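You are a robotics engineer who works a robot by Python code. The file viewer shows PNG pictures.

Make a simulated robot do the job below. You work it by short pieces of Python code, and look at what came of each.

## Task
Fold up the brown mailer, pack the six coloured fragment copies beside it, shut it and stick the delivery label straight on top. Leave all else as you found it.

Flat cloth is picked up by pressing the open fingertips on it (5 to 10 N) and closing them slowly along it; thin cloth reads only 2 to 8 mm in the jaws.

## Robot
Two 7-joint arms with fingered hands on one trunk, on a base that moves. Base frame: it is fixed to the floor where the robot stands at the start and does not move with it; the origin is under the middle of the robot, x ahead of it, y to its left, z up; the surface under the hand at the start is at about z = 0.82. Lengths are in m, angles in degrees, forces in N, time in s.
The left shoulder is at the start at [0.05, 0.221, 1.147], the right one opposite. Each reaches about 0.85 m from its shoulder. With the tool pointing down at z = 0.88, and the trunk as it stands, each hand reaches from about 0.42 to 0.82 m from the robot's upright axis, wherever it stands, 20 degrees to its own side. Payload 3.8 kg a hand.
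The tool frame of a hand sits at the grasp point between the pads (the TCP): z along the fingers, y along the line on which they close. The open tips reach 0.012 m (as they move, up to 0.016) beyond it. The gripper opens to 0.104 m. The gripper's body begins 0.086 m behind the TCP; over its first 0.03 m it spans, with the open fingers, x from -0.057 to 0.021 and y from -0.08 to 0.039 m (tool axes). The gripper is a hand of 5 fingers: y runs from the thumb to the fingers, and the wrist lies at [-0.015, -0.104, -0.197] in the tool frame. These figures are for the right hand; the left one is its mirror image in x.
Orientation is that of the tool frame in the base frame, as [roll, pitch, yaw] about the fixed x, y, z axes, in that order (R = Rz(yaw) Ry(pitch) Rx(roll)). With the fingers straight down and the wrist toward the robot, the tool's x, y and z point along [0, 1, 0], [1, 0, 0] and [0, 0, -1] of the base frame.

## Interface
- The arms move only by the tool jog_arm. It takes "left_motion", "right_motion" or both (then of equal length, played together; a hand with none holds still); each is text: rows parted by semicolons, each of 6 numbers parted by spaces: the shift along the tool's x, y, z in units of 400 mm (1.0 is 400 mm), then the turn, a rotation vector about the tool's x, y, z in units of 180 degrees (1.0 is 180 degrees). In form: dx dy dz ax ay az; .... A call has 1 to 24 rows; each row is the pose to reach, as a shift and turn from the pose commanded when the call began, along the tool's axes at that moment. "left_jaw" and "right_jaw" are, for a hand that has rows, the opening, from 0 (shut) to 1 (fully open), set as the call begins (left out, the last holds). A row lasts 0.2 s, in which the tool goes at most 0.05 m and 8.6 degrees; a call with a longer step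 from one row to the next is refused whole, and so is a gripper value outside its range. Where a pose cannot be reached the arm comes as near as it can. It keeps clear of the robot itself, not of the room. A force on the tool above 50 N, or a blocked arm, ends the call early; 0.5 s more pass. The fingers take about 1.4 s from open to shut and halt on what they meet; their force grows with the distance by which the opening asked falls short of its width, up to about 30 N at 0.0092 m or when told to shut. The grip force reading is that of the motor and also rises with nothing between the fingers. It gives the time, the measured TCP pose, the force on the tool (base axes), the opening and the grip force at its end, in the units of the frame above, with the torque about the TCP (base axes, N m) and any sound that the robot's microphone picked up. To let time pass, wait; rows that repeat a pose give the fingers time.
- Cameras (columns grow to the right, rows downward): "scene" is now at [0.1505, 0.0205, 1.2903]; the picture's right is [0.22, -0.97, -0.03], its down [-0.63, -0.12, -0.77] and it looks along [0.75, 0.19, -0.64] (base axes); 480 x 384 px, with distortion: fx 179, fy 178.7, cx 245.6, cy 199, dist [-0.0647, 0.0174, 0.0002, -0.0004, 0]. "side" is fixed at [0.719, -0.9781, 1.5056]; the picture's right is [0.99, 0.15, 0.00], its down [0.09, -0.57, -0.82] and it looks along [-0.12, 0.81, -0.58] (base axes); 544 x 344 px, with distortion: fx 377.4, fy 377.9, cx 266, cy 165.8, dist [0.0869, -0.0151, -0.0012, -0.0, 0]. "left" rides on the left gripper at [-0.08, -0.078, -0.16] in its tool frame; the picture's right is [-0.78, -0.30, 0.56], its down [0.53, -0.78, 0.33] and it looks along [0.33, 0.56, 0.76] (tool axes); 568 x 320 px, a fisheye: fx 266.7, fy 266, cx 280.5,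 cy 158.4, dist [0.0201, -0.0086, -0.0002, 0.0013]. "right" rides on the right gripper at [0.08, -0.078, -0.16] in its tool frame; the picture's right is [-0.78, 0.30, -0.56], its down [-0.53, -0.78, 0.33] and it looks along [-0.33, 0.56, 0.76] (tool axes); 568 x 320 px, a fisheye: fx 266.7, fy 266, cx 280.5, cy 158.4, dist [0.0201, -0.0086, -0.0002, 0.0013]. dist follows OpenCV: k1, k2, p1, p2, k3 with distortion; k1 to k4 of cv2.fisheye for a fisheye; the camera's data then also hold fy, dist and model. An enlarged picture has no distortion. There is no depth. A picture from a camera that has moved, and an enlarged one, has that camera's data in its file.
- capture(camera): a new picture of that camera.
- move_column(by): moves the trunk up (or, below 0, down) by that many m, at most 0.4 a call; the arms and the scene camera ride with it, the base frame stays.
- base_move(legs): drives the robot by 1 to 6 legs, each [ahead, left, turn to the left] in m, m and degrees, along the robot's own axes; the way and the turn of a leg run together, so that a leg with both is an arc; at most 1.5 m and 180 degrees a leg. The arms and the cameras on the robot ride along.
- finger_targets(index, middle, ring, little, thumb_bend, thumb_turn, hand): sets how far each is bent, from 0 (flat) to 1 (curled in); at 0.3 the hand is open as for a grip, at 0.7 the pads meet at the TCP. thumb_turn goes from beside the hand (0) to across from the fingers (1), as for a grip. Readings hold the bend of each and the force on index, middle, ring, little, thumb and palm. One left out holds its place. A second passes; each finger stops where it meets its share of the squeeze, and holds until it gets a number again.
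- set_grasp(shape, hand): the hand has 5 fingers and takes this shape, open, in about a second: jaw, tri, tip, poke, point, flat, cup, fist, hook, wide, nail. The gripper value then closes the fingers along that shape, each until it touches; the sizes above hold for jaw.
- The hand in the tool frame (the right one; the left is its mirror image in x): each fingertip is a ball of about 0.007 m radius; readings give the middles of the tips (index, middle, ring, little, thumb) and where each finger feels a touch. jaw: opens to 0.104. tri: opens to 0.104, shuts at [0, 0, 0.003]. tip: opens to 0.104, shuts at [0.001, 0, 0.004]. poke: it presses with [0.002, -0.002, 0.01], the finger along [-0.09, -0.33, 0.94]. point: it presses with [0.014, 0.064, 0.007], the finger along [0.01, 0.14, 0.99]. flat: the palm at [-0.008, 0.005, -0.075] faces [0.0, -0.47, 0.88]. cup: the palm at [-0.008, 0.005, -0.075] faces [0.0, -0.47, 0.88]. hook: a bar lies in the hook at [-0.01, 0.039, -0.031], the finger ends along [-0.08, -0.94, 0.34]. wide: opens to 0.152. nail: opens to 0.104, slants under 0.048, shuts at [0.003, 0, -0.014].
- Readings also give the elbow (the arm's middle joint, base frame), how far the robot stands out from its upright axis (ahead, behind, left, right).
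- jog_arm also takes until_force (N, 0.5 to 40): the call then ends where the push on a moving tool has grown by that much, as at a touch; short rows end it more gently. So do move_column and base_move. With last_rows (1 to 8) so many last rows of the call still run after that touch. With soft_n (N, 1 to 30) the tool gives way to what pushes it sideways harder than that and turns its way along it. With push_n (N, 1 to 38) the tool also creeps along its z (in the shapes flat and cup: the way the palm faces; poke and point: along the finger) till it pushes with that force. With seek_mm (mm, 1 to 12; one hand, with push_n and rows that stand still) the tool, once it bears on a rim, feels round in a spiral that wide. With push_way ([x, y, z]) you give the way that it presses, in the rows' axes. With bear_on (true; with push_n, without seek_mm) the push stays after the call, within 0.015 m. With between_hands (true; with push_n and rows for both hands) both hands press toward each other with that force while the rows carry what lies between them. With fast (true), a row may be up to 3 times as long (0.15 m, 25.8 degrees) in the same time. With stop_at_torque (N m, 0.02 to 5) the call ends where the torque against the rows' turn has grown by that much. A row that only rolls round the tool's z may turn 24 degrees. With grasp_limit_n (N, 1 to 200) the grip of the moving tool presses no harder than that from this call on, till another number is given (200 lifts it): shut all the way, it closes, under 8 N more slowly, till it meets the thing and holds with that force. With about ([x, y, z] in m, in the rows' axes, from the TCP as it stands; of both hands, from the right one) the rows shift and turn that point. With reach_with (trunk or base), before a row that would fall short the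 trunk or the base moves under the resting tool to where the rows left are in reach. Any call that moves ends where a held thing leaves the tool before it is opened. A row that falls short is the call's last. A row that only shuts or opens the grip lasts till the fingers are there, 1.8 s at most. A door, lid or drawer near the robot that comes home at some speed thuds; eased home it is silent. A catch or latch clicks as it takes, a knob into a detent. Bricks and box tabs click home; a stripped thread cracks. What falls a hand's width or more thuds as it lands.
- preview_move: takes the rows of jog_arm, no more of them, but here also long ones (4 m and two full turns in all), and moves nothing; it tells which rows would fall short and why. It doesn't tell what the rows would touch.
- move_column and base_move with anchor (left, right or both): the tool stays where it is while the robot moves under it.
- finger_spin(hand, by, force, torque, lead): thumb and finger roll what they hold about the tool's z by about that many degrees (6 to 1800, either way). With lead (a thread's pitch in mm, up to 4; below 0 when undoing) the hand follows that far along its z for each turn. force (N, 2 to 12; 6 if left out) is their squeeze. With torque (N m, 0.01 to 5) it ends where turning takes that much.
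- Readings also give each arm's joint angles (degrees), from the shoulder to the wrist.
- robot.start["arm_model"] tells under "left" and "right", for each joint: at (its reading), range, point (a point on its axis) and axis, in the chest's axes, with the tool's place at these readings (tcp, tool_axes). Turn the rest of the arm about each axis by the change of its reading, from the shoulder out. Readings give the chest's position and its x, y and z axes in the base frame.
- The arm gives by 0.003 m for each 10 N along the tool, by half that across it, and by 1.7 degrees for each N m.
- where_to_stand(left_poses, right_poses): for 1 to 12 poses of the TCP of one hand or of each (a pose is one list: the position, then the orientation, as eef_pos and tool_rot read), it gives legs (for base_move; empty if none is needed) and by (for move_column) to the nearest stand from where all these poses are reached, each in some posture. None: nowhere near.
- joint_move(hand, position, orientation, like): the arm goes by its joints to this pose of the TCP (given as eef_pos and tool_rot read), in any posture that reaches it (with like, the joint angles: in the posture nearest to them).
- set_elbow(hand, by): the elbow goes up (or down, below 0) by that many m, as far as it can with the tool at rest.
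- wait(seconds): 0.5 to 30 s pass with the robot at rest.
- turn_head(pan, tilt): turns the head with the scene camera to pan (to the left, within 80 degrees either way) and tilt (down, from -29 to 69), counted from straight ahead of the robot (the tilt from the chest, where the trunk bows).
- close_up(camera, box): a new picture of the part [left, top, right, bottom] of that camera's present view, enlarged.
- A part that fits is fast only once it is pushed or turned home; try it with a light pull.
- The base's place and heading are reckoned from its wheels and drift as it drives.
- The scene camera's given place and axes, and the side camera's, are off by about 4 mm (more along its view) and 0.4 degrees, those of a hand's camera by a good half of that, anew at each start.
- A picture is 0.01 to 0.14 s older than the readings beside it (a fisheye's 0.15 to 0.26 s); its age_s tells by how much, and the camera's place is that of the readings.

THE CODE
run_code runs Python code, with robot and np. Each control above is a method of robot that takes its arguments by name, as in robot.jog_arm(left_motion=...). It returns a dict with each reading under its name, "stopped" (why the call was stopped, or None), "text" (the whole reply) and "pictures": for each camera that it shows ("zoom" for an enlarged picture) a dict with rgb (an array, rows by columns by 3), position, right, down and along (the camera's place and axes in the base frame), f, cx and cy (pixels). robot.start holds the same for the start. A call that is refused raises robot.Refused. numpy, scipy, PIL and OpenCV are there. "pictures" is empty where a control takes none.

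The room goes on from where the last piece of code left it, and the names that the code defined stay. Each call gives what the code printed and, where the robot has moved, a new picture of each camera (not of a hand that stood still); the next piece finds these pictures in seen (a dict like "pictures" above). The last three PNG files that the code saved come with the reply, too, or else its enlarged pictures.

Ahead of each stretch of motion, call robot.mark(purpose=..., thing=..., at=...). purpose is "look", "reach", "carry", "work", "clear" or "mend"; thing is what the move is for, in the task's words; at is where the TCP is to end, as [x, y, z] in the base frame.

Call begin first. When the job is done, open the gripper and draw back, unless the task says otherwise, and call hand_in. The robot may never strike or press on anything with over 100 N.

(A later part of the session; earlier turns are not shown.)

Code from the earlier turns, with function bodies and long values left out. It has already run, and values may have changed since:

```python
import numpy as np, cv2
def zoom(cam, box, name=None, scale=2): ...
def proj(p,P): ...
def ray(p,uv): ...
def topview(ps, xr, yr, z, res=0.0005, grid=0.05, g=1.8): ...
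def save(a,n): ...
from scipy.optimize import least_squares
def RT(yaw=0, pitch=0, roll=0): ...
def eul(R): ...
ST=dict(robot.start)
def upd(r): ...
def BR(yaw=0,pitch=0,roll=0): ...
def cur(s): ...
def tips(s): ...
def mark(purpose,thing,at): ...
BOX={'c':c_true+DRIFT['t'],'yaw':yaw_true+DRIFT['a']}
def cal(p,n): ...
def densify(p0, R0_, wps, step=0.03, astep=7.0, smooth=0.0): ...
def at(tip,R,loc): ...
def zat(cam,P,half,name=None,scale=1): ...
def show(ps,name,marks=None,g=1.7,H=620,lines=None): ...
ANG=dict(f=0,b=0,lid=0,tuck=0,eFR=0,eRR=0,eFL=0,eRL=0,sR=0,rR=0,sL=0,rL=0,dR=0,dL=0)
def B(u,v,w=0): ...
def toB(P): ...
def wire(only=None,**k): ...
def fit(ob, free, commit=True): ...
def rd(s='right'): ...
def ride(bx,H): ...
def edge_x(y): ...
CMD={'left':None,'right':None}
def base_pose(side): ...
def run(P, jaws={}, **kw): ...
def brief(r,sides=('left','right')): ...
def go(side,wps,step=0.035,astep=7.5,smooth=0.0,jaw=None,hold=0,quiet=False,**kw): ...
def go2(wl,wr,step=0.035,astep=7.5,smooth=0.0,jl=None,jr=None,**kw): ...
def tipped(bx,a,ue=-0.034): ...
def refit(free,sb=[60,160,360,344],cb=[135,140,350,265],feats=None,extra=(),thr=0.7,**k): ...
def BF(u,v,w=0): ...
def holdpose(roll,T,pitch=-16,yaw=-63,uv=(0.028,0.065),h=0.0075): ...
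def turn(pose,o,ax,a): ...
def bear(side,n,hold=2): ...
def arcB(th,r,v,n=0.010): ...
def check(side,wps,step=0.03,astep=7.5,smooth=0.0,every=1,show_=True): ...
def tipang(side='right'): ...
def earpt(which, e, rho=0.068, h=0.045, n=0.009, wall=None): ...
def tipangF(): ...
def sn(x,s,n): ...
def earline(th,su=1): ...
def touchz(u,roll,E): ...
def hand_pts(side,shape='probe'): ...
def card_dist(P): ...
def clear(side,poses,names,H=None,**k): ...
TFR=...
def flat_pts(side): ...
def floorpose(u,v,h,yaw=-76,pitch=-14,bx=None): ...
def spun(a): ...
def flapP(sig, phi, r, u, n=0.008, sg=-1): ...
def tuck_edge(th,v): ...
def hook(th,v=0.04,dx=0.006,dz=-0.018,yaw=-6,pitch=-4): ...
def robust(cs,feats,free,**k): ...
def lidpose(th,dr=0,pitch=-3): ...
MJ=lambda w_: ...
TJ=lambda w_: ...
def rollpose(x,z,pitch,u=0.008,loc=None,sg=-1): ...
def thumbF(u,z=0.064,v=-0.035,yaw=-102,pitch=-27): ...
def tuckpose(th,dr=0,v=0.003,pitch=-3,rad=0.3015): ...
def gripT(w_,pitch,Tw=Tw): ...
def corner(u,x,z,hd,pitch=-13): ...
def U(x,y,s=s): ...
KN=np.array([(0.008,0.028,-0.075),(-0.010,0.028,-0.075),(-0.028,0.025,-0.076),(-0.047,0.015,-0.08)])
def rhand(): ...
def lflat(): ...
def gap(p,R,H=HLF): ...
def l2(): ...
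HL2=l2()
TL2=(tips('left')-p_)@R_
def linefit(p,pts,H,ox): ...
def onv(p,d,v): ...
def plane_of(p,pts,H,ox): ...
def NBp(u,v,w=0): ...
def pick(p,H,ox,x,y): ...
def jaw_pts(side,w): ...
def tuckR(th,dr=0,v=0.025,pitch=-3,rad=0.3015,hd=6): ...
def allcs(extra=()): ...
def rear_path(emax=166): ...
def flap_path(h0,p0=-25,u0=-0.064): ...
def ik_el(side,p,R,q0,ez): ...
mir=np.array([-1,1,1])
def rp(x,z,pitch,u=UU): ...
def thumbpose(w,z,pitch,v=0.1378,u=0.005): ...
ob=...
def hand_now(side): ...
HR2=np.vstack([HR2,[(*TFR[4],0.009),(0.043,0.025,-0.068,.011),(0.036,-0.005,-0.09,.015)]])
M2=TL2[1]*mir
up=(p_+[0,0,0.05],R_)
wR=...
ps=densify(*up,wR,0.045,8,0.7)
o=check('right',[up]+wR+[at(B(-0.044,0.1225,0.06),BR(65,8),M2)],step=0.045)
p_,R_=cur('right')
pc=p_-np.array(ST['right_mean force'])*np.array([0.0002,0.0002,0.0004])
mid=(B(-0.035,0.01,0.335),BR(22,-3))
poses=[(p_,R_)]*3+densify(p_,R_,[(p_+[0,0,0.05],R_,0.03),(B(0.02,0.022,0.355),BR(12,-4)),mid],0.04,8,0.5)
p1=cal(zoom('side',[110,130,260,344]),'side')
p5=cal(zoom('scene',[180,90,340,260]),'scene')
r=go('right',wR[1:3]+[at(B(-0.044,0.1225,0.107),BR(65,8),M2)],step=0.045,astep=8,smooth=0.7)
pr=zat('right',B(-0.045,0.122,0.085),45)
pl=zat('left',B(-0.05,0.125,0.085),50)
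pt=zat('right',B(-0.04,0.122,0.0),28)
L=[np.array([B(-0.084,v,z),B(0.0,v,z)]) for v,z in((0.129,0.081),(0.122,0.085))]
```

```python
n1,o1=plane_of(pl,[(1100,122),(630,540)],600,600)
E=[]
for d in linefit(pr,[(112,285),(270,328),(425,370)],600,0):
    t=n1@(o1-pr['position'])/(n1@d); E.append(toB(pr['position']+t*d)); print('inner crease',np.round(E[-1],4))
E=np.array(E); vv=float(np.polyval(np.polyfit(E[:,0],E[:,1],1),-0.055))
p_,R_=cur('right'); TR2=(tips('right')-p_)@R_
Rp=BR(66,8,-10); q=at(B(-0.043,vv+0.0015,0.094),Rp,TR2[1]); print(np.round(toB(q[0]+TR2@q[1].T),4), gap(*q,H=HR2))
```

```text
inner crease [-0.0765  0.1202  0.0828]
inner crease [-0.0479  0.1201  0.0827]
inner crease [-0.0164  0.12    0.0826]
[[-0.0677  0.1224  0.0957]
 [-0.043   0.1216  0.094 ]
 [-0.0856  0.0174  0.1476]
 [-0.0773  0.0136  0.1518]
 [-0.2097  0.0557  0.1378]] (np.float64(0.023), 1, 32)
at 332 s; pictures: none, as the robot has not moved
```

```python
Rp=BR(66,0,-9); q=at(B(-0.043,0.1215,0.0925),Rp,TR2[1]); print(np.round(toB(q[0]+TR2@q[1].T),4), gap(*q,H=HR2))
mark('work','left end wall of the mailer',q[0]+[0,0,-0.01])
r=go('right',[q],step=0.008,astep=6)
p_,R_=CMD['right']; dv=B(0,1,0)-B(0,0,0)
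poses=[(p_,R_)]*2+[(p_-dv*0.001*k,R_) for k in (1,2,3,4)]+[(p_-dv*0.004,R_)]*4
r=run({'right':poses},push_n=32,bear_on=True,push_way=[float(x) for x in R_.T@np.array([0,0,-1.])]); brief(r)
print(np.round(toB(tips('right'))[:2],4), rd('left'))
pr=zat('right',B(-0.045,0.122,0.085),45); pl=zat('left',B(-0.05,0.125,0.085),50); pt=zat('side',B(0.0,0.122,0.02),38)
show([pr,pl,pt],'a.png',H=600,g=2.0)
```

```text
[[-0.0678  0.1216  0.0933]
 [-0.043   0.1215  0.0925]
 [-0.085   0.0103  0.13  ]
 [-0.0767  0.0061  0.134 ]
 [-0.2095  0.047   0.1203]] (np.float64(0.024), 1, 32)
t 333.3 stopped None
  right [0.3674, -0.453, 0.8935] [179.9, 9.1, 175.2] F [-0.7, -0.5, -1.5] w 0.1476 g 0.0 ff [0.1, 0.1, 0.0, 0.0, 0.1, 0.0] q [65, 49, -64, 118, 78, -62, -26]
  > left_touch: [[-0.0072, 0.0138, 0.0019], [0.011, 0.0118, 0.0025], [0.0271, 0.0108, -0.0026], -, [-0.0001, 0.0039, 0.0004]]
   err mm [ 0.7 -2.  -1.7] rows 5
t 335.8 stopped None
  left [0.4242, -0.3186, 0.8513] [172.3, 0.1, 12.5] F [0.2, 4.2, 4.6] w 0.0125 g 30.0 ff [11.4, 5.8, 3.5, 0.0, 23.4, 0.1] q [94, 53, -104, 100, 119, -38, -50]
  right [0.3683, -0.449, 0.8667] [174.9, 9.3, 174.4] F [-1.0, -1.1, 24.1] w 0.1506 g 14.1 ff [14.1, 13.3, 0.1, 0.1, 0.0, 0.0] q [60, 50, -64, 117, 79, -54, -31]
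  > left_mean force: [0.08, 3.56, 4.85]
  > left_touch: [[-0.0058, 0.0129, 0.0024], [0.0099, 0.0109, 0.0035], [0.0256, 0.0089, -0.002], -, [-0.0001, 0.0022, 0.0014]]
  > right_mean force: [-1.37, -1.82, 21.8]
  > right_still pressing with: 32
  > right_touch: [[0.0162, 0.1066, -0.0307], [-0.0061, 0.1175, -0.0252], -, -, -]
  > heard: click, click
[[-0.0659  0.127   0.0802]
 [-0.0408  0.128   0.0806]] (335.8, [11.4, 5.8, 3.5, 0.0, 23.4, 0.1], [0.2, 4.2, 4.6], [0.08, 3.56, 4.85])
at 336 s; pictures: scene, right, side
```

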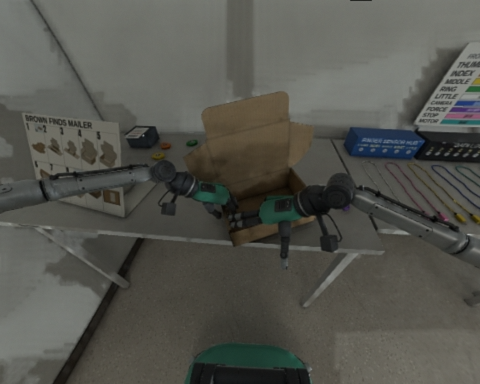

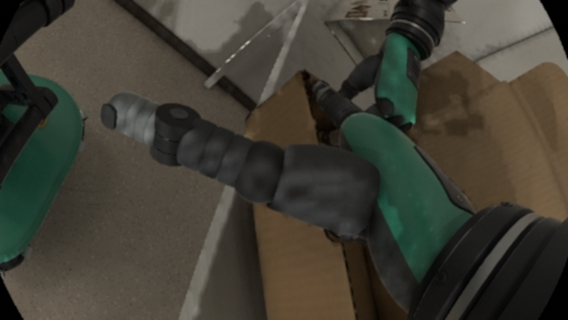

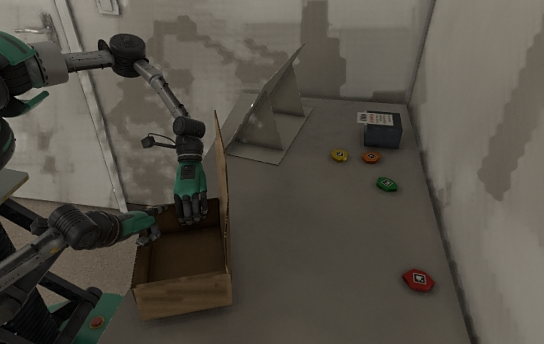

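```python
p_,R_=cur('right'); Rc=BR(66,0,-9); pc=p_+[0,0,-0.008]; CMD['right']=(pc,Rc)
w=[(pc+[0,0,0.05]-dv*0.004,Rc,0.025),(B(-0.085,-0.045,0.16),BR(45,0,0))]
mark('clear','left end wall of the mailer',w[-1][0])
r=go('right',w,step=0.04,smooth=0.5); brief(r,('left',))
ANG.update(rL=180,b=87)
FC=[('dL',0.2392,0.1903),('dL',0.3003,0.1904),('dR',0.3003,-0.1904),('lid',0.3322,0.1182),('lid',0.3322,-0.1182)]
p1=cal(zoom('side',[110,110,260,344]),'side'); p5=cal(zoom('scene',[170,80,350,260]),'scene')
show([p1,p5],'a.png',H=750,lines=wire())
p6=cal(zoom('side',[0,120,200,344]),'side'); show([p6],'b.png',H=800,g=2.2,lines=[np.array([[x,y,z] for y in (-0.56,-0.26)]) for x in (0.05,0.10,0.15) for z in (0.82,)])
```

```text
t 337.6 stopped None
  right [0.3993, -0.5251, 0.9756] [179.9, 0.1, 154.1] F [-0.6, 0.3, 0.3] w 0.1482 g 0.1 ff [0.1, 0.0, 0.1, 0.1, 0.0, 0.0] q [70, 56, -54, 115, 88, -71, -11]
  > left_touch: [[-0.0063, 0.0142, 0.0027], [0.0091, 0.0111, 0.0025], [0.0258, 0.0109, -0.0025], -, [-0.0003, 0.0043, 0.0008]]
   err mm [ 0.4 -6.2 -6.6] rows 6
t 337.6 stopped None
  left [0.4242, -0.3197, 0.8511] [172.3, 0.2, 12.5] F [-0.6, -1.4, 4.4] w 0.013 g 30.6 ff [13.8, 5.9, 4.6, 0.0, 23.2, 0.0] q [94, 53, -104, 100, 119, -38, -50]
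  > left_touch: [[-0.0063, 0.0142, 0.0027], [0.0091, 0.0111, 0.0025], [0.0258, 0.0109, -0.0025], -, [-0.0003, 0.0043, 0.0008]]
at 338 s; pictures: scene, right, side, b.png
```

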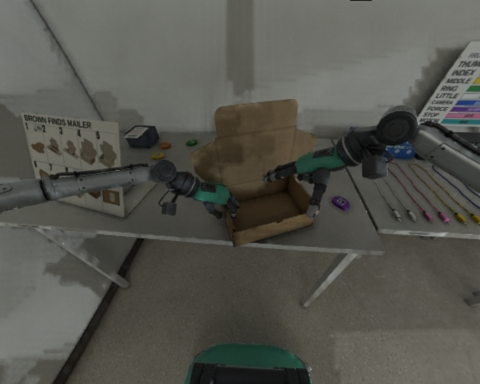

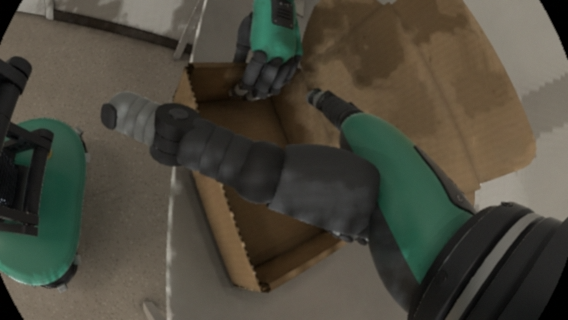

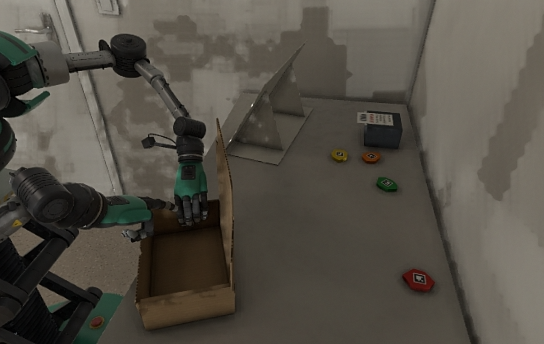

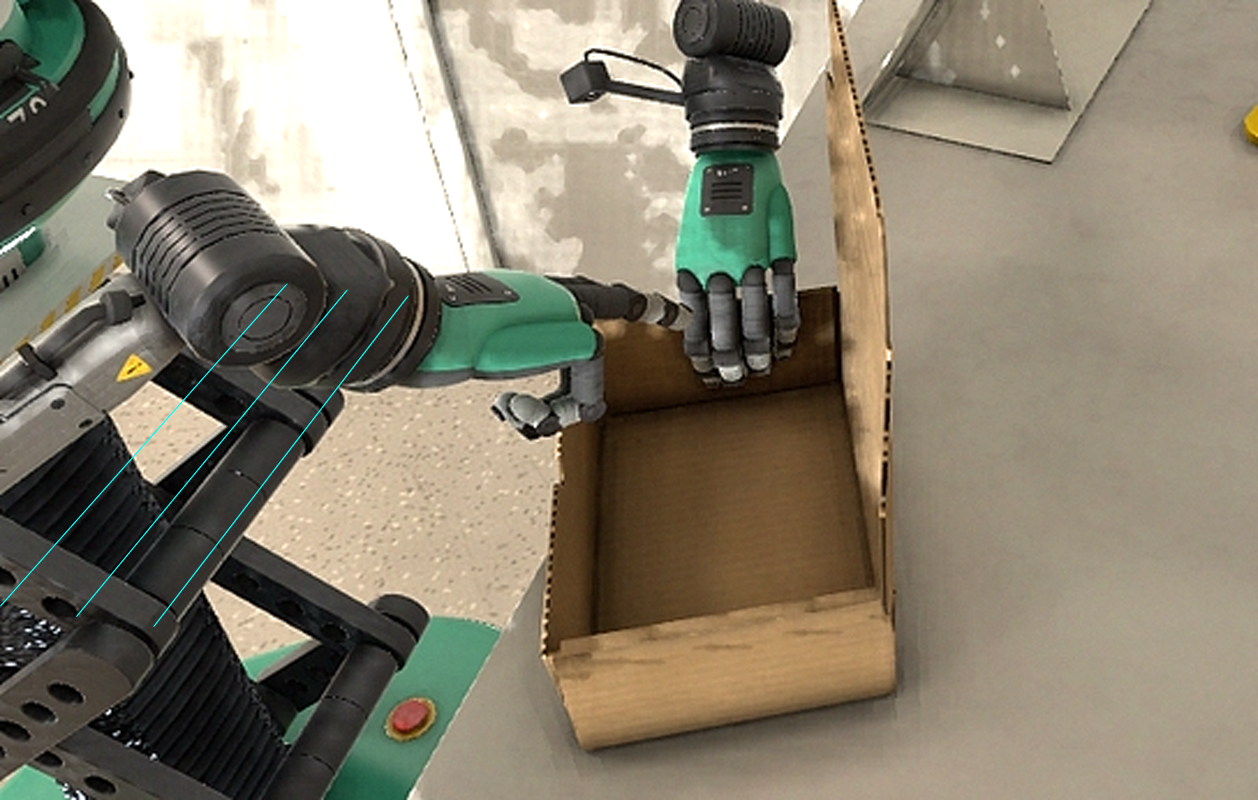

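```python
def bar(a,b):
    ra=ray(p6,pick(p6,800,0,*a))[0]; rb=ray(p6,pick(p6,800,0,*b))[0]; y0=ST['robot x, y, heading'][1]
    f=lambda x:np.r_[np.cross(np.array([x[0],y0-x[2],x[1]])-p6['position'],ra),np.cross(np.array([x[0],y0+x[2],x[1]])-p6['position'],rb)]
    s=least_squares(f,[0.15,0.8,0.14]); return np.round(s.x,3),np.round(s.fun,4)
print(bar((112,655),(318,402)), ST['robot x, y, heading'], ST['stands out'])
def PP(p,R): return [float(x) for x in p]+[float(x) for x in eul(R)]
FR={'yellow':(0.80,0.08),'orange':(0.905,0.08),'green':(0.935,-0.06),'red':(0.967,-0.412),'blue':(0.875,-0.61)}
for k,(x,y) in FR.items():
    for h in (0,30):
        print(k,h,robot.where_to_stand(right_poses=[PP((x,y,0.833),RT(h,0))])['text'][:260].replace('\n',' | '))
pr=cal(zoom('right',[0,20,150,170]),'right'); show([pr],'a.png',H=600,g=2.2)
```

```text
(array([0.064, 0.728, 0.118]), array([ 0.0006,  0.0022,  0.0008, -0.0009, -0.002 , -0.001 ])) [-0.0655, -0.4099, 0.4] [0.556, 0.355, 0.508, 0.527]
yellow 0 legs: [[0.3, 0.375, 0.0]] | by: -0.1
yellow 30 legs: [[0.3, 0.375, 0.0]] | by: -0.1
orange 0 legs: [[0.3, 0.3, 0.0], [0.0, 0.0, 30.0]] | by: -0.1
orange 30 legs: [[0.3, 0.3, 0.0], [0.0, 0.0, 30.0]] | by: -0.1
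green 0 legs: [[0.3, 0.225, 0.0], [0.0, 0.0, 30.0]] | by: -0.1
green 30 legs: [[0.3, 0.225, 0.0], [0.0, 0.0, 30.0]] | by: -0.1
red 0 legs: [[0.3, 0.225, 0.0], [0.0, 0.0, 15.0]] | by: -0.1
red 30 legs: [[0.3, 0.225, 0.0], [0.0, 0.0, 30.0]] | by: -0.1
blue 0 legs: [[0.3, 0.075, 0.0]] | by: 0.0
blue 30 legs: [[0.225, 0.0, 0.0], [0.0, 0.0, 15.0]] | by: -0.1
at 338 s; pictures: scene, side, a.png
```

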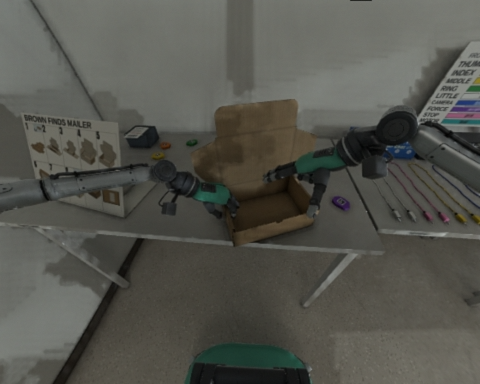

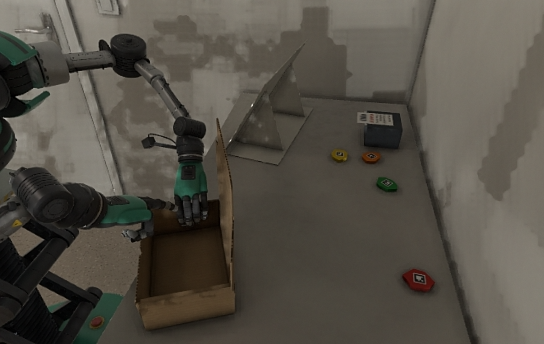

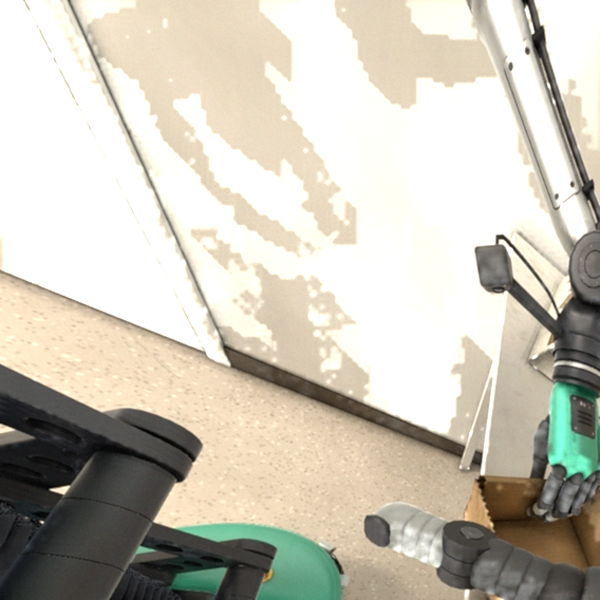

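```python
def tri2(pa,ua,pb,ub):
    ra=ray(pa,ua)[0]; rb=ray(pb,ub)[0]; A=np.stack([ra,-rb],1); t=np.linalg.lstsq(A,pb['position']-pa['position'],rcond=None)[0]
    Pa=pa['position']+t[0]*ra; Pb=pb['position']+t[1]*rb; return np.round((Pa+Pb)/2,3),round(float(np.linalg.norm(Pa-Pb)),4)
print('upper bar left end',tri2(p6,pick(p6,800,0,316,400),pr,pick(pr,600,0,148,445)))
print('lower bar left end',tri2(p6,pick(p6,800,0,400,622),pr,pick(pr,600,0,247,556)))
pa=cal(zoom('side',[0,60,110,260]),'side'); pb=cal(zoom('scene',[280,215,420,330]),'scene'); pc_=cal(zoom('left',[360,0,568,260]),'left')
show([pa,pb,pc_],'b.png',H=620,g=2.2)
```

```text
upper bar left end (array([ 0.068, -0.305,  0.737]), 0.0123)
lower bar left end (array([ 0.062, -0.304,  0.458]), 0.0108)
at 338 s; pictures: none, as the robot has not moved
```

View /workdir/runs/start0/b.png

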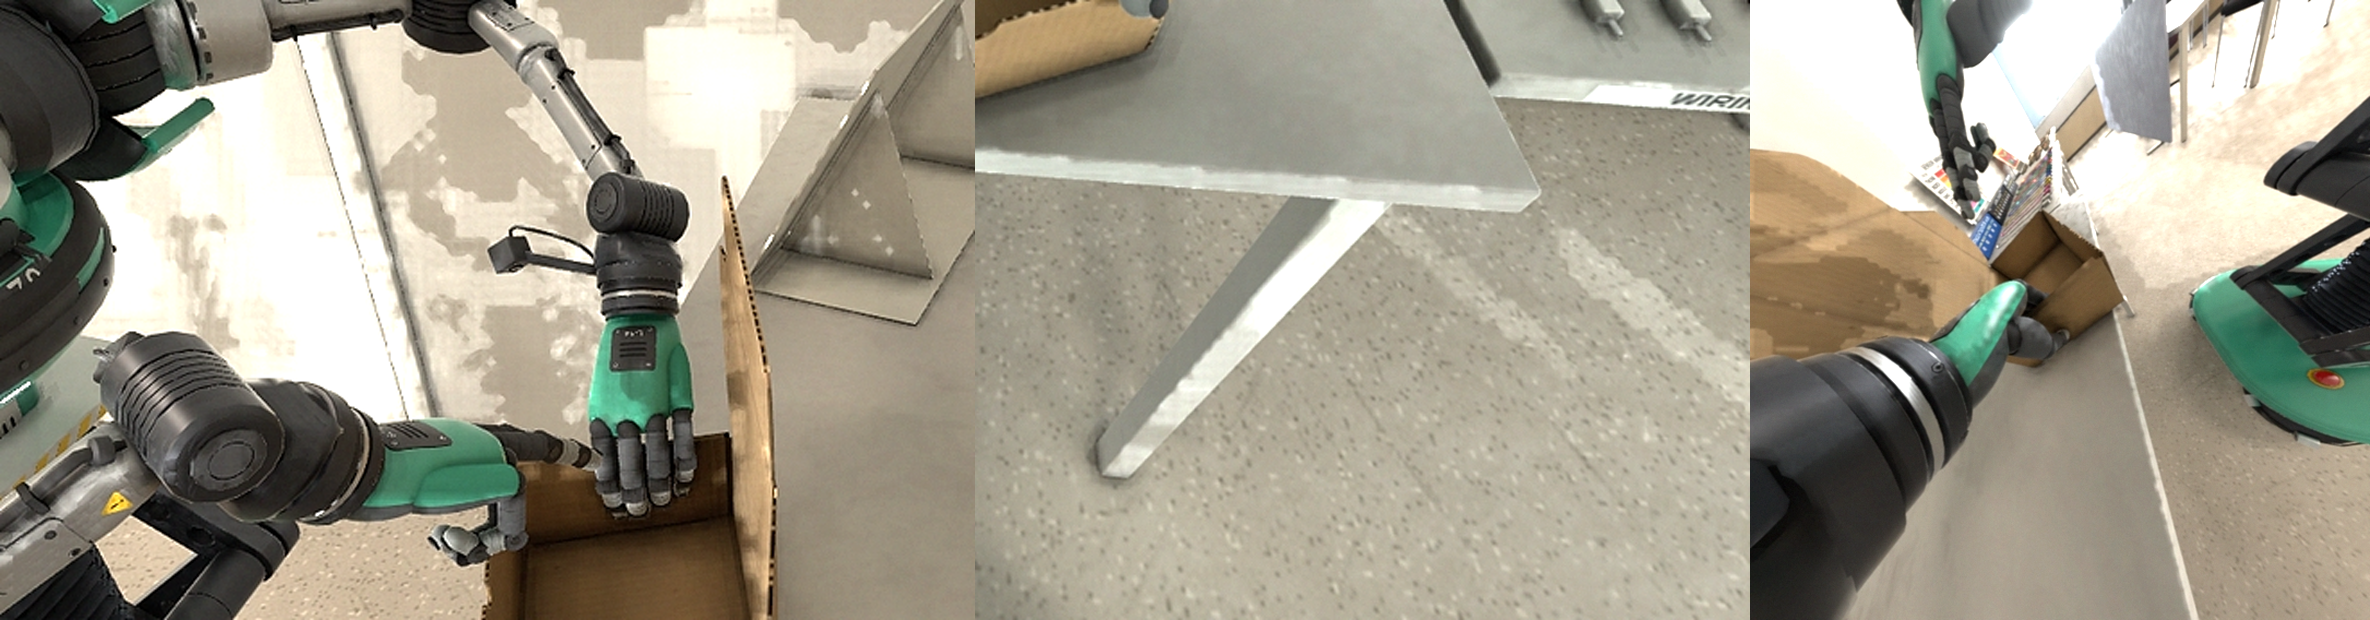

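```python
FR['purple']=(0.525,-0.717)
def fview(cam,xy,z=0.832,half=0.055,res=0.0002,px_=None):
    P=np.array([xy[0],xy[1],z]); p=robot.capture(camera=cam)['pictures'][cam]; c=cal(p,cam)
    uv=proj(c,P+np.array([[a,b,0] for a in(-half,half) for b in(-half,half)])); h=max(np.ptp(uv[:,0])/2,np.ptp(uv[:,1])/2*1.3,8)*1.15
    q=zat(cam,P,h); return topview(q,(xy[0]-half,xy[0]+half),(xy[1]-half,xy[1]+half),z,res=res,grid=0.02,g=1.6)[:550,:550]
def grid(ims,name,cols=3):
    ims=[cv2.resize(i,(550,550)) for i in ims]
    while len(ims)%cols: ims.append(np.zeros_like(ims[0]))
    save(np.vstack([np.hstack(ims[i:i+cols]) for i in range(0,len(ims),cols)]),name)
grid([fview('scene',FR['purple'])]+[fview('side',FR[k]) for k in ('red','green','orange','yellow')]+[fview('scene',FR['yellow'])],'a.png')
show([zat('scene',np.r_[FR['purple'],0.826],16),zat('side',np.r_[FR['red'],0.826],26)],'b.png',H=500)
```

```text
at 338 s; pictures: a.png, b.png
```

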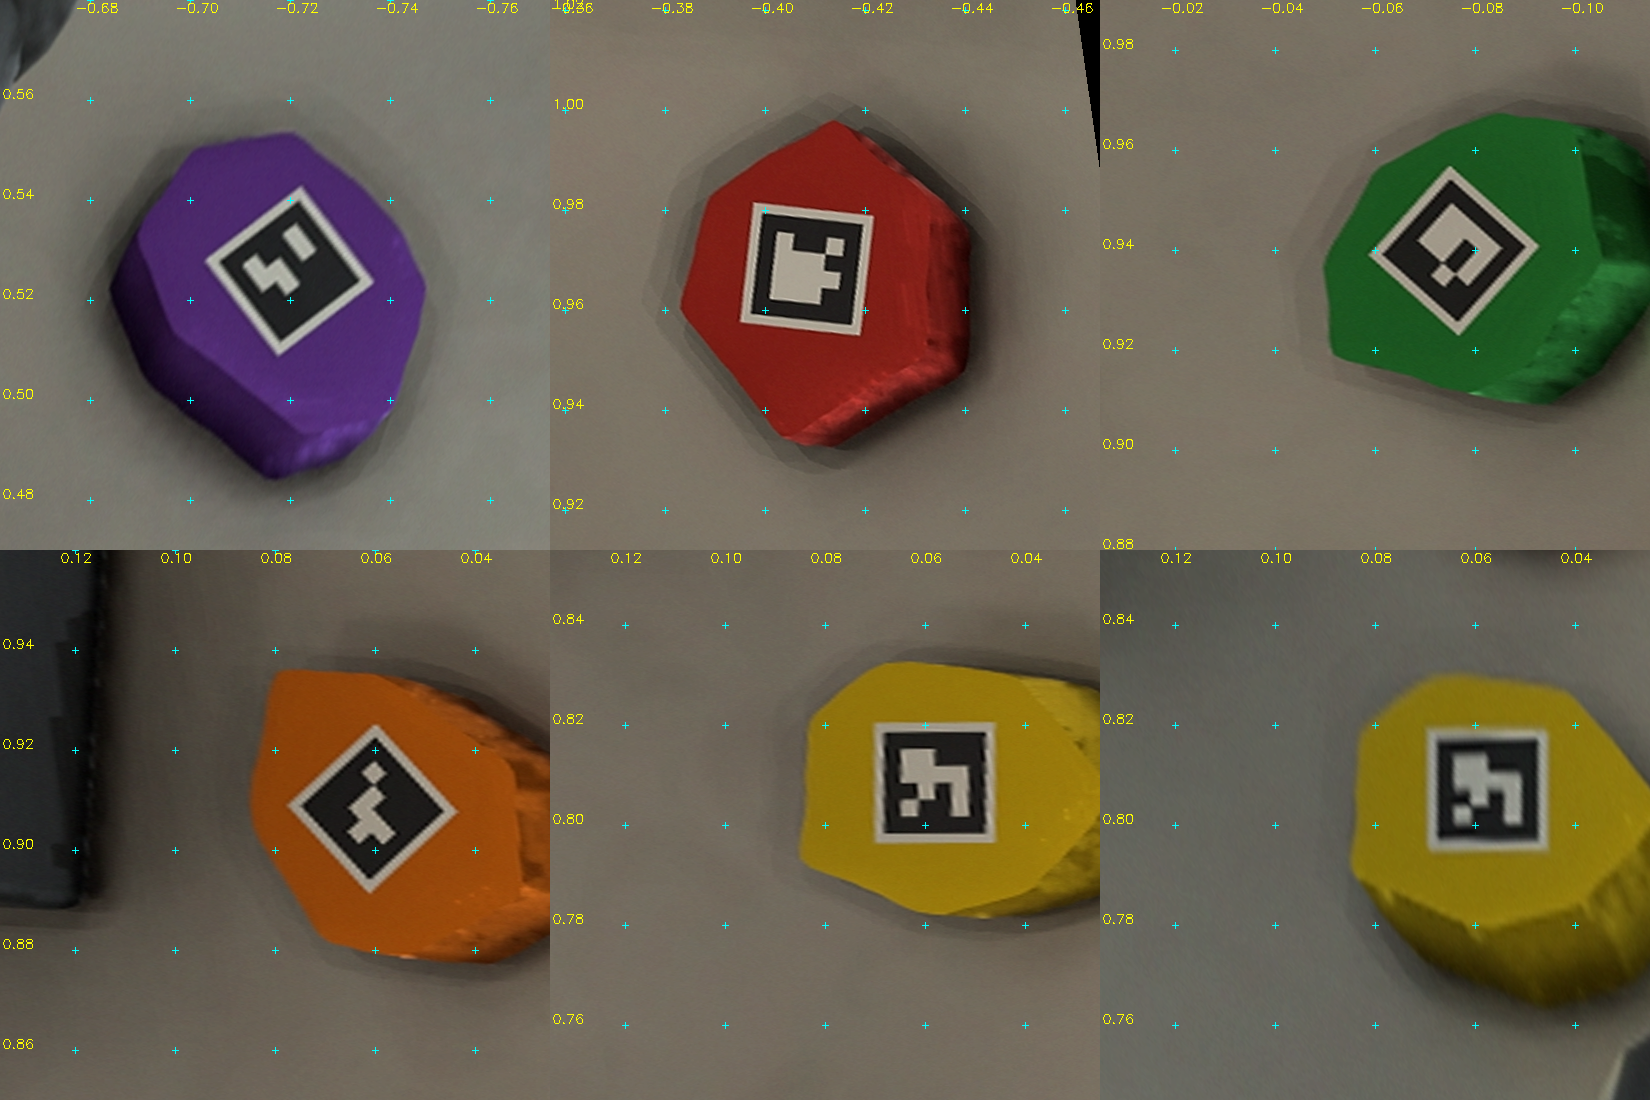

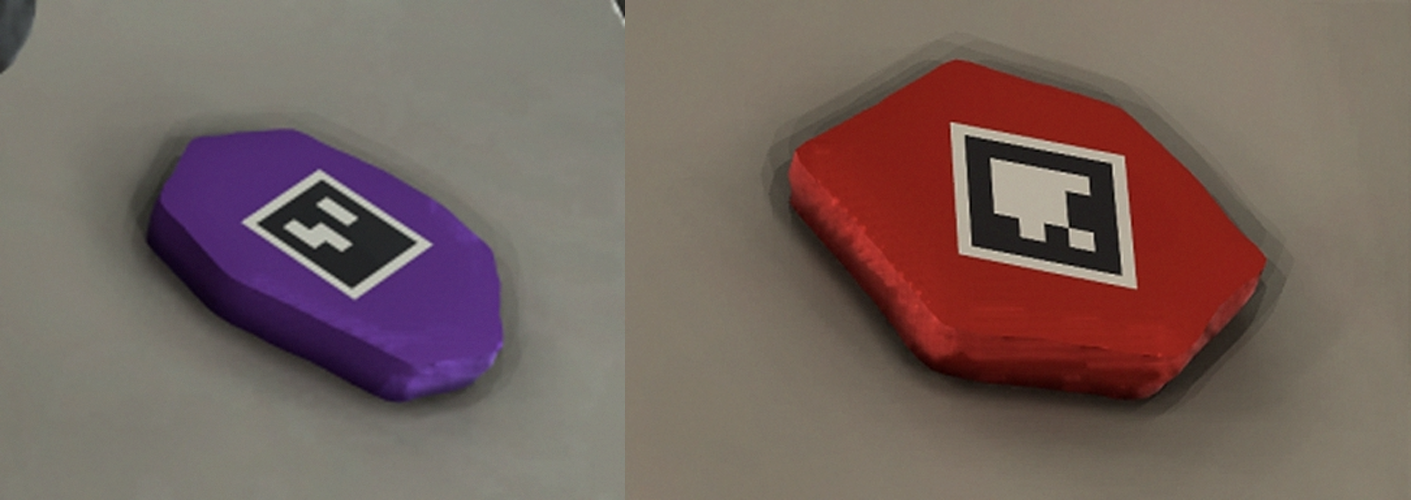

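```python
pl_,Rl_=cur('left'); PARK=(np.array([0.33,-0.10,0.96]),RT(-45,-10))
wl=[(pl_+[0,0,0.075],Rl_,0.03),(np.array([0.385,-0.22,0.965]),RT(-62,-9)),PARK]
gp=(np.array([0.523,-0.721,0.832]),RT(80,0))
wr=[(np.array([0.47,-0.68,0.965]),RT(74,0)),(gp[0]+[-0.004,0,0.06],gp[1])]
o=check('left',wl); print(np.round([x[0] for x in o[::2]]))
o=check('right',wr+[gp]); print(np.round(o[-1][0]))
ANG['b']=87; ALLP=['lid','back','dL','dR','tuck','front','oR','oL']
clear('right',densify(*cur('right'),wr+[gp],0.045,8,0.7),ALLP,H=jaw_pts('right',0.075))
clear('left',densify(*cur('left'),wl,0.045,8,0.7),['lid','dL','tuck'],H=jaw_pts('left',0.036))
```

```text
left 11 rows; max err 0.0 0.0 qmin [  97.   54. -103.  102.  110.  -49.  -48.] qmax [ 108.  107. -101.  128.  119.  -40.  -31.]
  preview: every row is in reach | left fingertips at the last pose, as now bent (base frame): [[0.338, -0.117, 0.96], [0.349, -0.104, 0.96], [0.359, -0.09, 0.965], [0.369, -0.079, 0.976], [0.328, -0.1, 0.959]]
[[  97.   54. -103.  102.  119.  -40.  -48.]
 [ 103.   57. -102.  105.  119.  -44.  -42.]
 [ 106.   70. -102.  114.  115.  -44.  -36.]
 [ 108.   82. -102.  121.  112.  -46.  -32.]
 [ 108.   95. -102.  125.  111.  -47.  -31.]
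 [ 108.  107. -101.  128.  110.  -49.  -33.]]
right 11 rows; max err 0.0 0.0 qmin [ 68.  43. -53.  53.  92. -85. -81.] qmax [ 72.  60. -50. 111. 103. -71. -19.]
  preview: every row is in reach | right fingertips at the last pose, as now bent (base frame): [[0.528, -0.626, 0.854], [0.551, -0.62, 0.848], [0.543, -0.739, 0.886], [0.553, -0.74, 0.891], [0.413, -0.733, 0.898]]
[ 68.  43. -53.  53. 101. -81. -81.]
  tip [-0.057 -0.055  0.147] box 0.064(4) card 0.519(5) table 0.141(0)
  tip [-0.055 -0.095  0.144] box 0.059(1) card 0.552(5) table 0.138(0)
  tip [-0.052 -0.134  0.142] box 0.052(0) card 0.586(5) table 0.136(0)
  tip [-0.049 -0.171  0.135] box 0.060(0) card 0.618(5) table 0.129(0)
  tip [-0.04  -0.199  0.113] box 0.069(0) card 0.641(5) table 0.107(0)
  tip [-0.028 -0.221  0.082] box 0.083(7) card 0.659(5) table 0.076(0)
  tip [-0.021 -0.233  0.046] box 0.091(5) card 0.672(5) table 0.040(0)
  tip [-0.018 -0.235  0.006] box 0.093(5) card 0.679(5) table -0.000(0)
  tip [-0.005  0.11   0.058] box 0.021(12) card 0.180(14) table 0.047(4)
  tip [-0.005  0.112  0.088] box 0.023(12) card 0.186(14) table 0.077(4)
  tip [-0.004  0.132  0.11 ] box 0.028(12) card 0.187(14) table 0.100(4)
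  tip [-0.003  0.172  0.126] box 0.033(11) card 0.190(14) table 0.115(4)
  tip [-0.003  0.214  0.139] box 0.048(7) card 0.200(13) table 0.127(4)
  tip [-0.004  0.258  0.141] box 0.084(6) card 0.189(12) table 0.129(4)
  tip [-0.005  0.303  0.14 ] box 0.126(6) card 0.171(3) table 0.127(4)
  tip [-0.007  0.348  0.138] box 0.171(6) card 0.151(3) table 0.125(4)
at 338 s; pictures: scene, side
```

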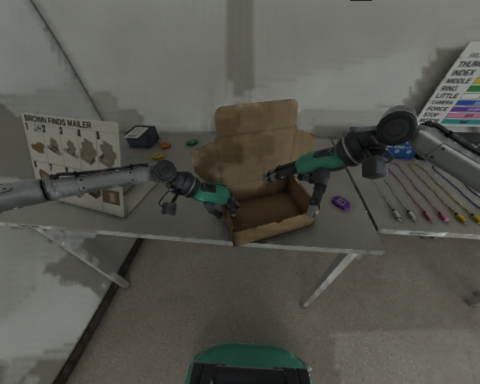

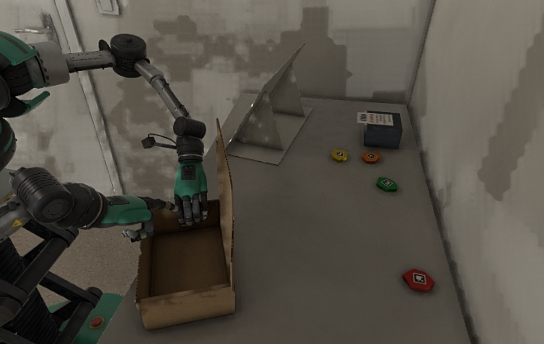

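```python
PARK=(np.array([0.36,-0.17,0.97]),RT(-55,-10))
wl=[(pl_+[0,0,0.075],Rl_,0.03),(np.array([0.395,-0.24,0.965]),RT(-66,-9)),PARK]
mark('reach','purple fragment',gp[0])
r=upd(robot.set_grasp(shape='tri',hand='right')); CMD['right']=None
pl_,Rl_=cur('left'); CMD['left']=(pl_+[0,0,-0.002],Rl_)
a=[(pl_,Rl_)]*3+densify(pl_,Rl_,wl,0.04,8,0.6); b=densify(*cur('right'),wr,0.032,8,0.8)
r=run({'left':a,'right':b},{'left':0.35,'right':0.075/0.104}); brief(r)
p_,R_=cur('right'); print(np.round((tips('right')-p_)@R_,4))
grid([fview('right',FR['purple'],z=0.828),fview('scene',FR['purple'],z=0.828)],'a.png',2)
p1=cal(zoom('side',[110,110,260,344]),'side'); p5=cal(zoom('scene',[170,80,350,260]),'scene')
show([p1,p5],'b.png',H=700,lines=wire())
```

```text
t 341.8 stopped None
  left [0.3615, -0.1692, 0.9703] [169.7, 0.2, 35.1] F [-0.2, -0.7, 0.0] w 0.0382 g 0.0 ff [0.1, 0.0, 0.0, 0.0, 0.0, 0.0] q [108, 92, -100, 124, 112, -47, -31]
  right [0.519, -0.7187, 0.8934] [-179.8, -0.4, 170.0] F [-0.1, 0.0, 0.2] w 0.0745 g 0.1 ff [0.0, 0.0, 0.0, 0.0, 0.0, 0.0] q [72, 47, -53, 60, 102, -85, -74]
[[ 0.0095  0.0439  0.0037]
 [-0.0092  0.0452  0.0038]
 [-0.0255 -0.007  -0.0551]
 [-0.037  -0.0087 -0.0619]
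 [-0.0004 -0.0462  0.0036]]
at 342 s; pictures: scene, right, left, side, a.png, b.png
```

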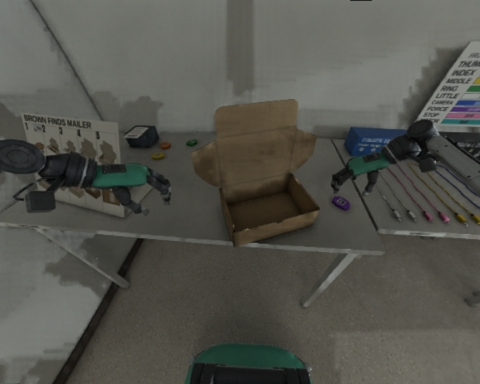

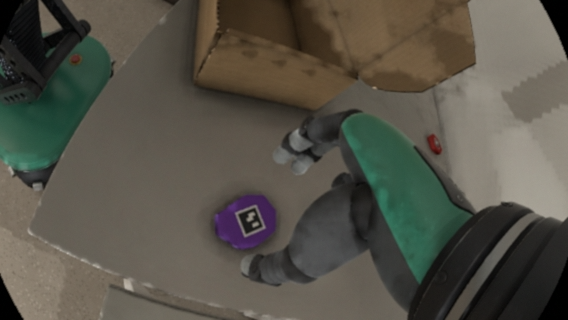

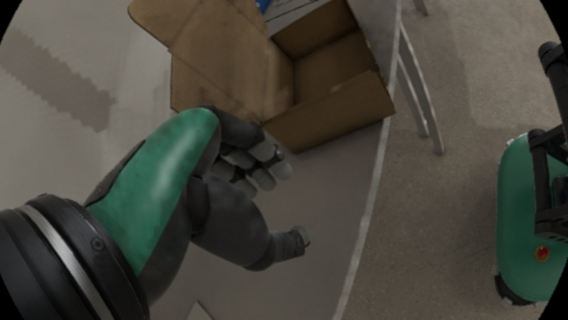

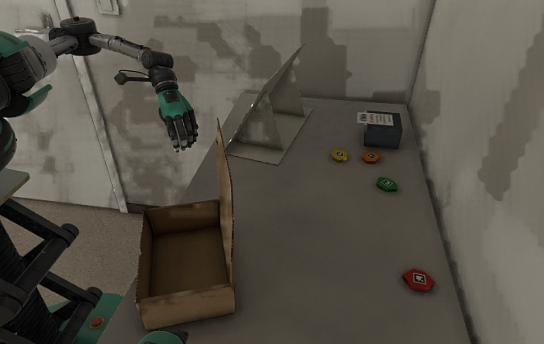

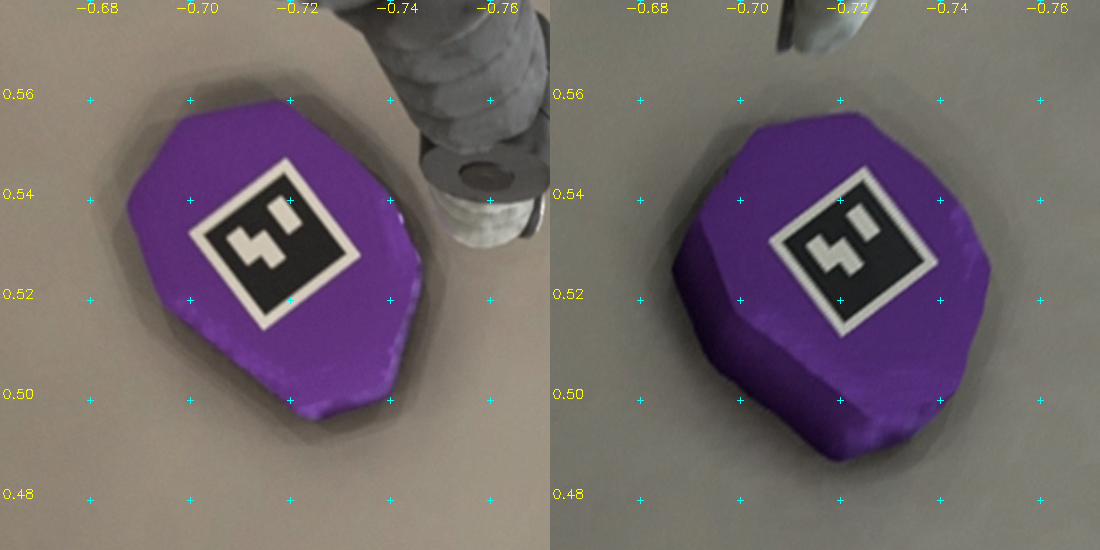

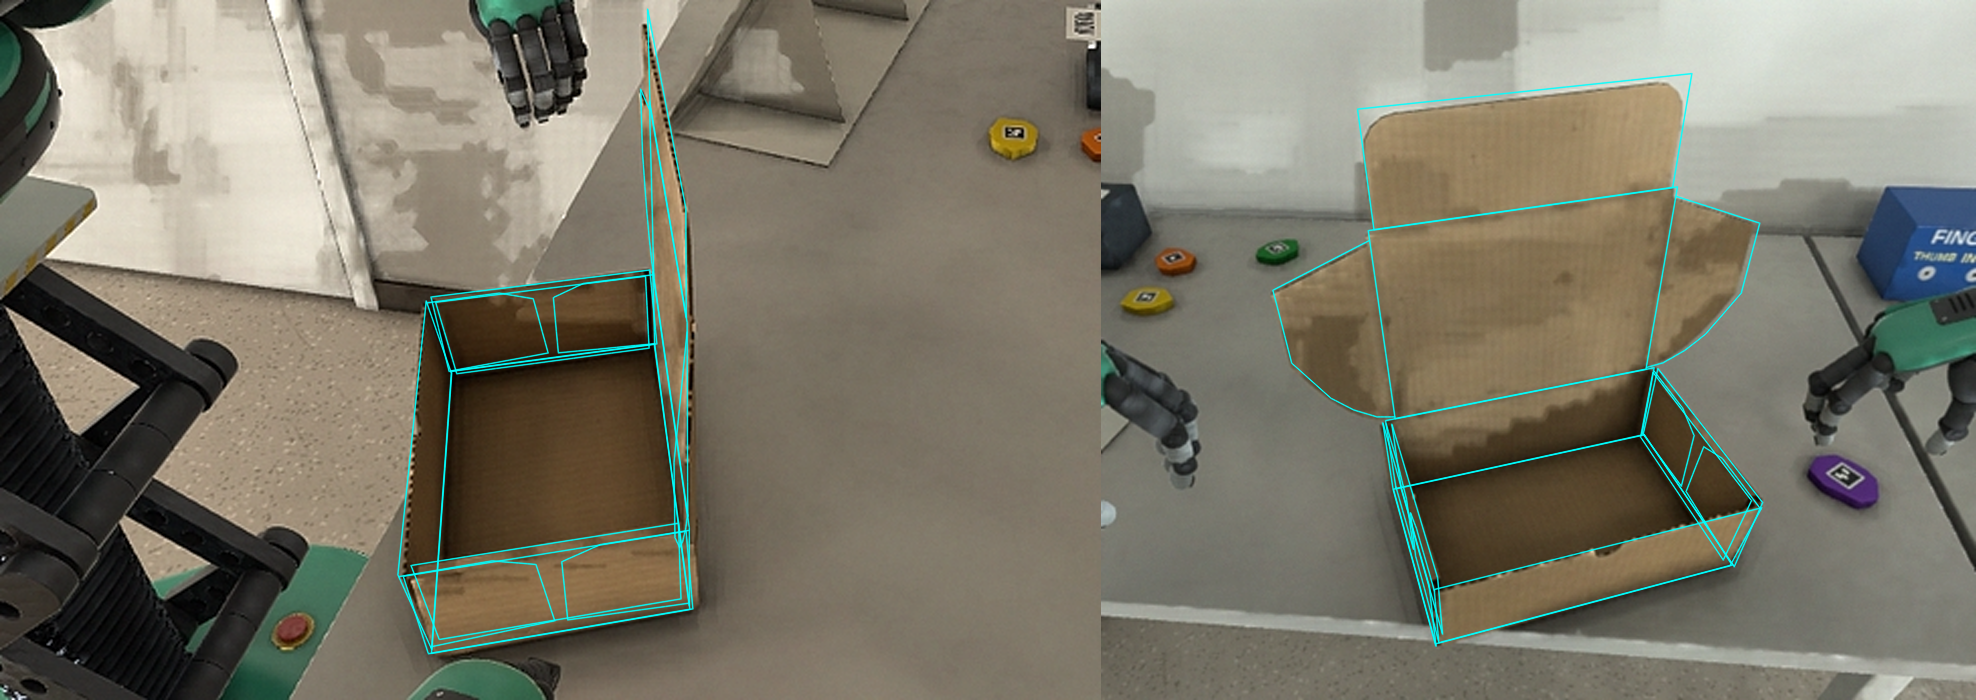

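```python
gp=(np.array([0.5275,-0.7155,0.8305]),RT(69,0))
mark('reach','purple fragment',gp[0])
r=go('right',[(gp[0]+[0,0,0.025],gp[1],0.025),(*gp,0.013)],astep=8); print(np.round(tips('right'),4))
r=go('right',[gp],jaw=0.0,grasp_limit_n=10); print(np.round(tips('right'),4), ST.get('right_touch'))
show([zat('right',gp[0],75),zat('scene',gp[0],20)],'a.png',H=500)
```

```text
t 343.0 stopped None
  right [0.5268, -0.7162, 0.8314] [179.9, 0.0, 158.9] F [0.8, -0.9, 2.2] w 0.0745 g 0.0 ff [0.1, 2.2, 0.0, 0.0, 0.0, 0.0] q [64, 47, -52, 61, 99, -73, -68]
  > right_touch: [-, [-0.0099, 0.045, 0.0113], -, -, -]
   err mm [-0.7 -0.7  0.9] rows 4
[[ 0.5337 -0.6718  0.8278]
 [ 0.5512 -0.6773  0.8291]
 [ 0.548  -0.732   0.8865]
 [ 0.5581 -0.7377  0.8933]
 [ 0.5105 -0.7594  0.8277]]
t 344.1 stopped None
  right [0.527, -0.7157, 0.8318] [180.0, 0.0, 158.9] F [0.8, -0.5, 3.4] w 0.0549 g 0.0 ff [2.3, 1.2, 0.0, 0.0, 1.8, 0.0] q [65, 47, -52, 61, 99, -73, -68]
  > left_mean force: [0.31, -0.15, 0.02]
  > right_mean force: [0.41, 0.47, 3.46]
  > right_touch: [[0.0126, 0.0354, 0.0123], [-0.0095, 0.0294, 0.0063], -, -, [0.0014, -0.034, 0.008]]
   err mm [-0.5 -0.2  1.3] rows 1
[[ 0.5305 -0.6814  0.8275]
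 [ 0.5474 -0.6868  0.8269]
 [ 0.5483 -0.7314  0.8869]
 [ 0.5584 -0.7371  0.8937]
 [ 0.5142 -0.7497  0.8279]] [[0.0126, 0.0354, 0.0123], [-0.0095, 0.0294, 0.0063], None, None, [0.0014, -0.034, 0.008]]
at 344 s; pictures: scene, right, side, a.png
```

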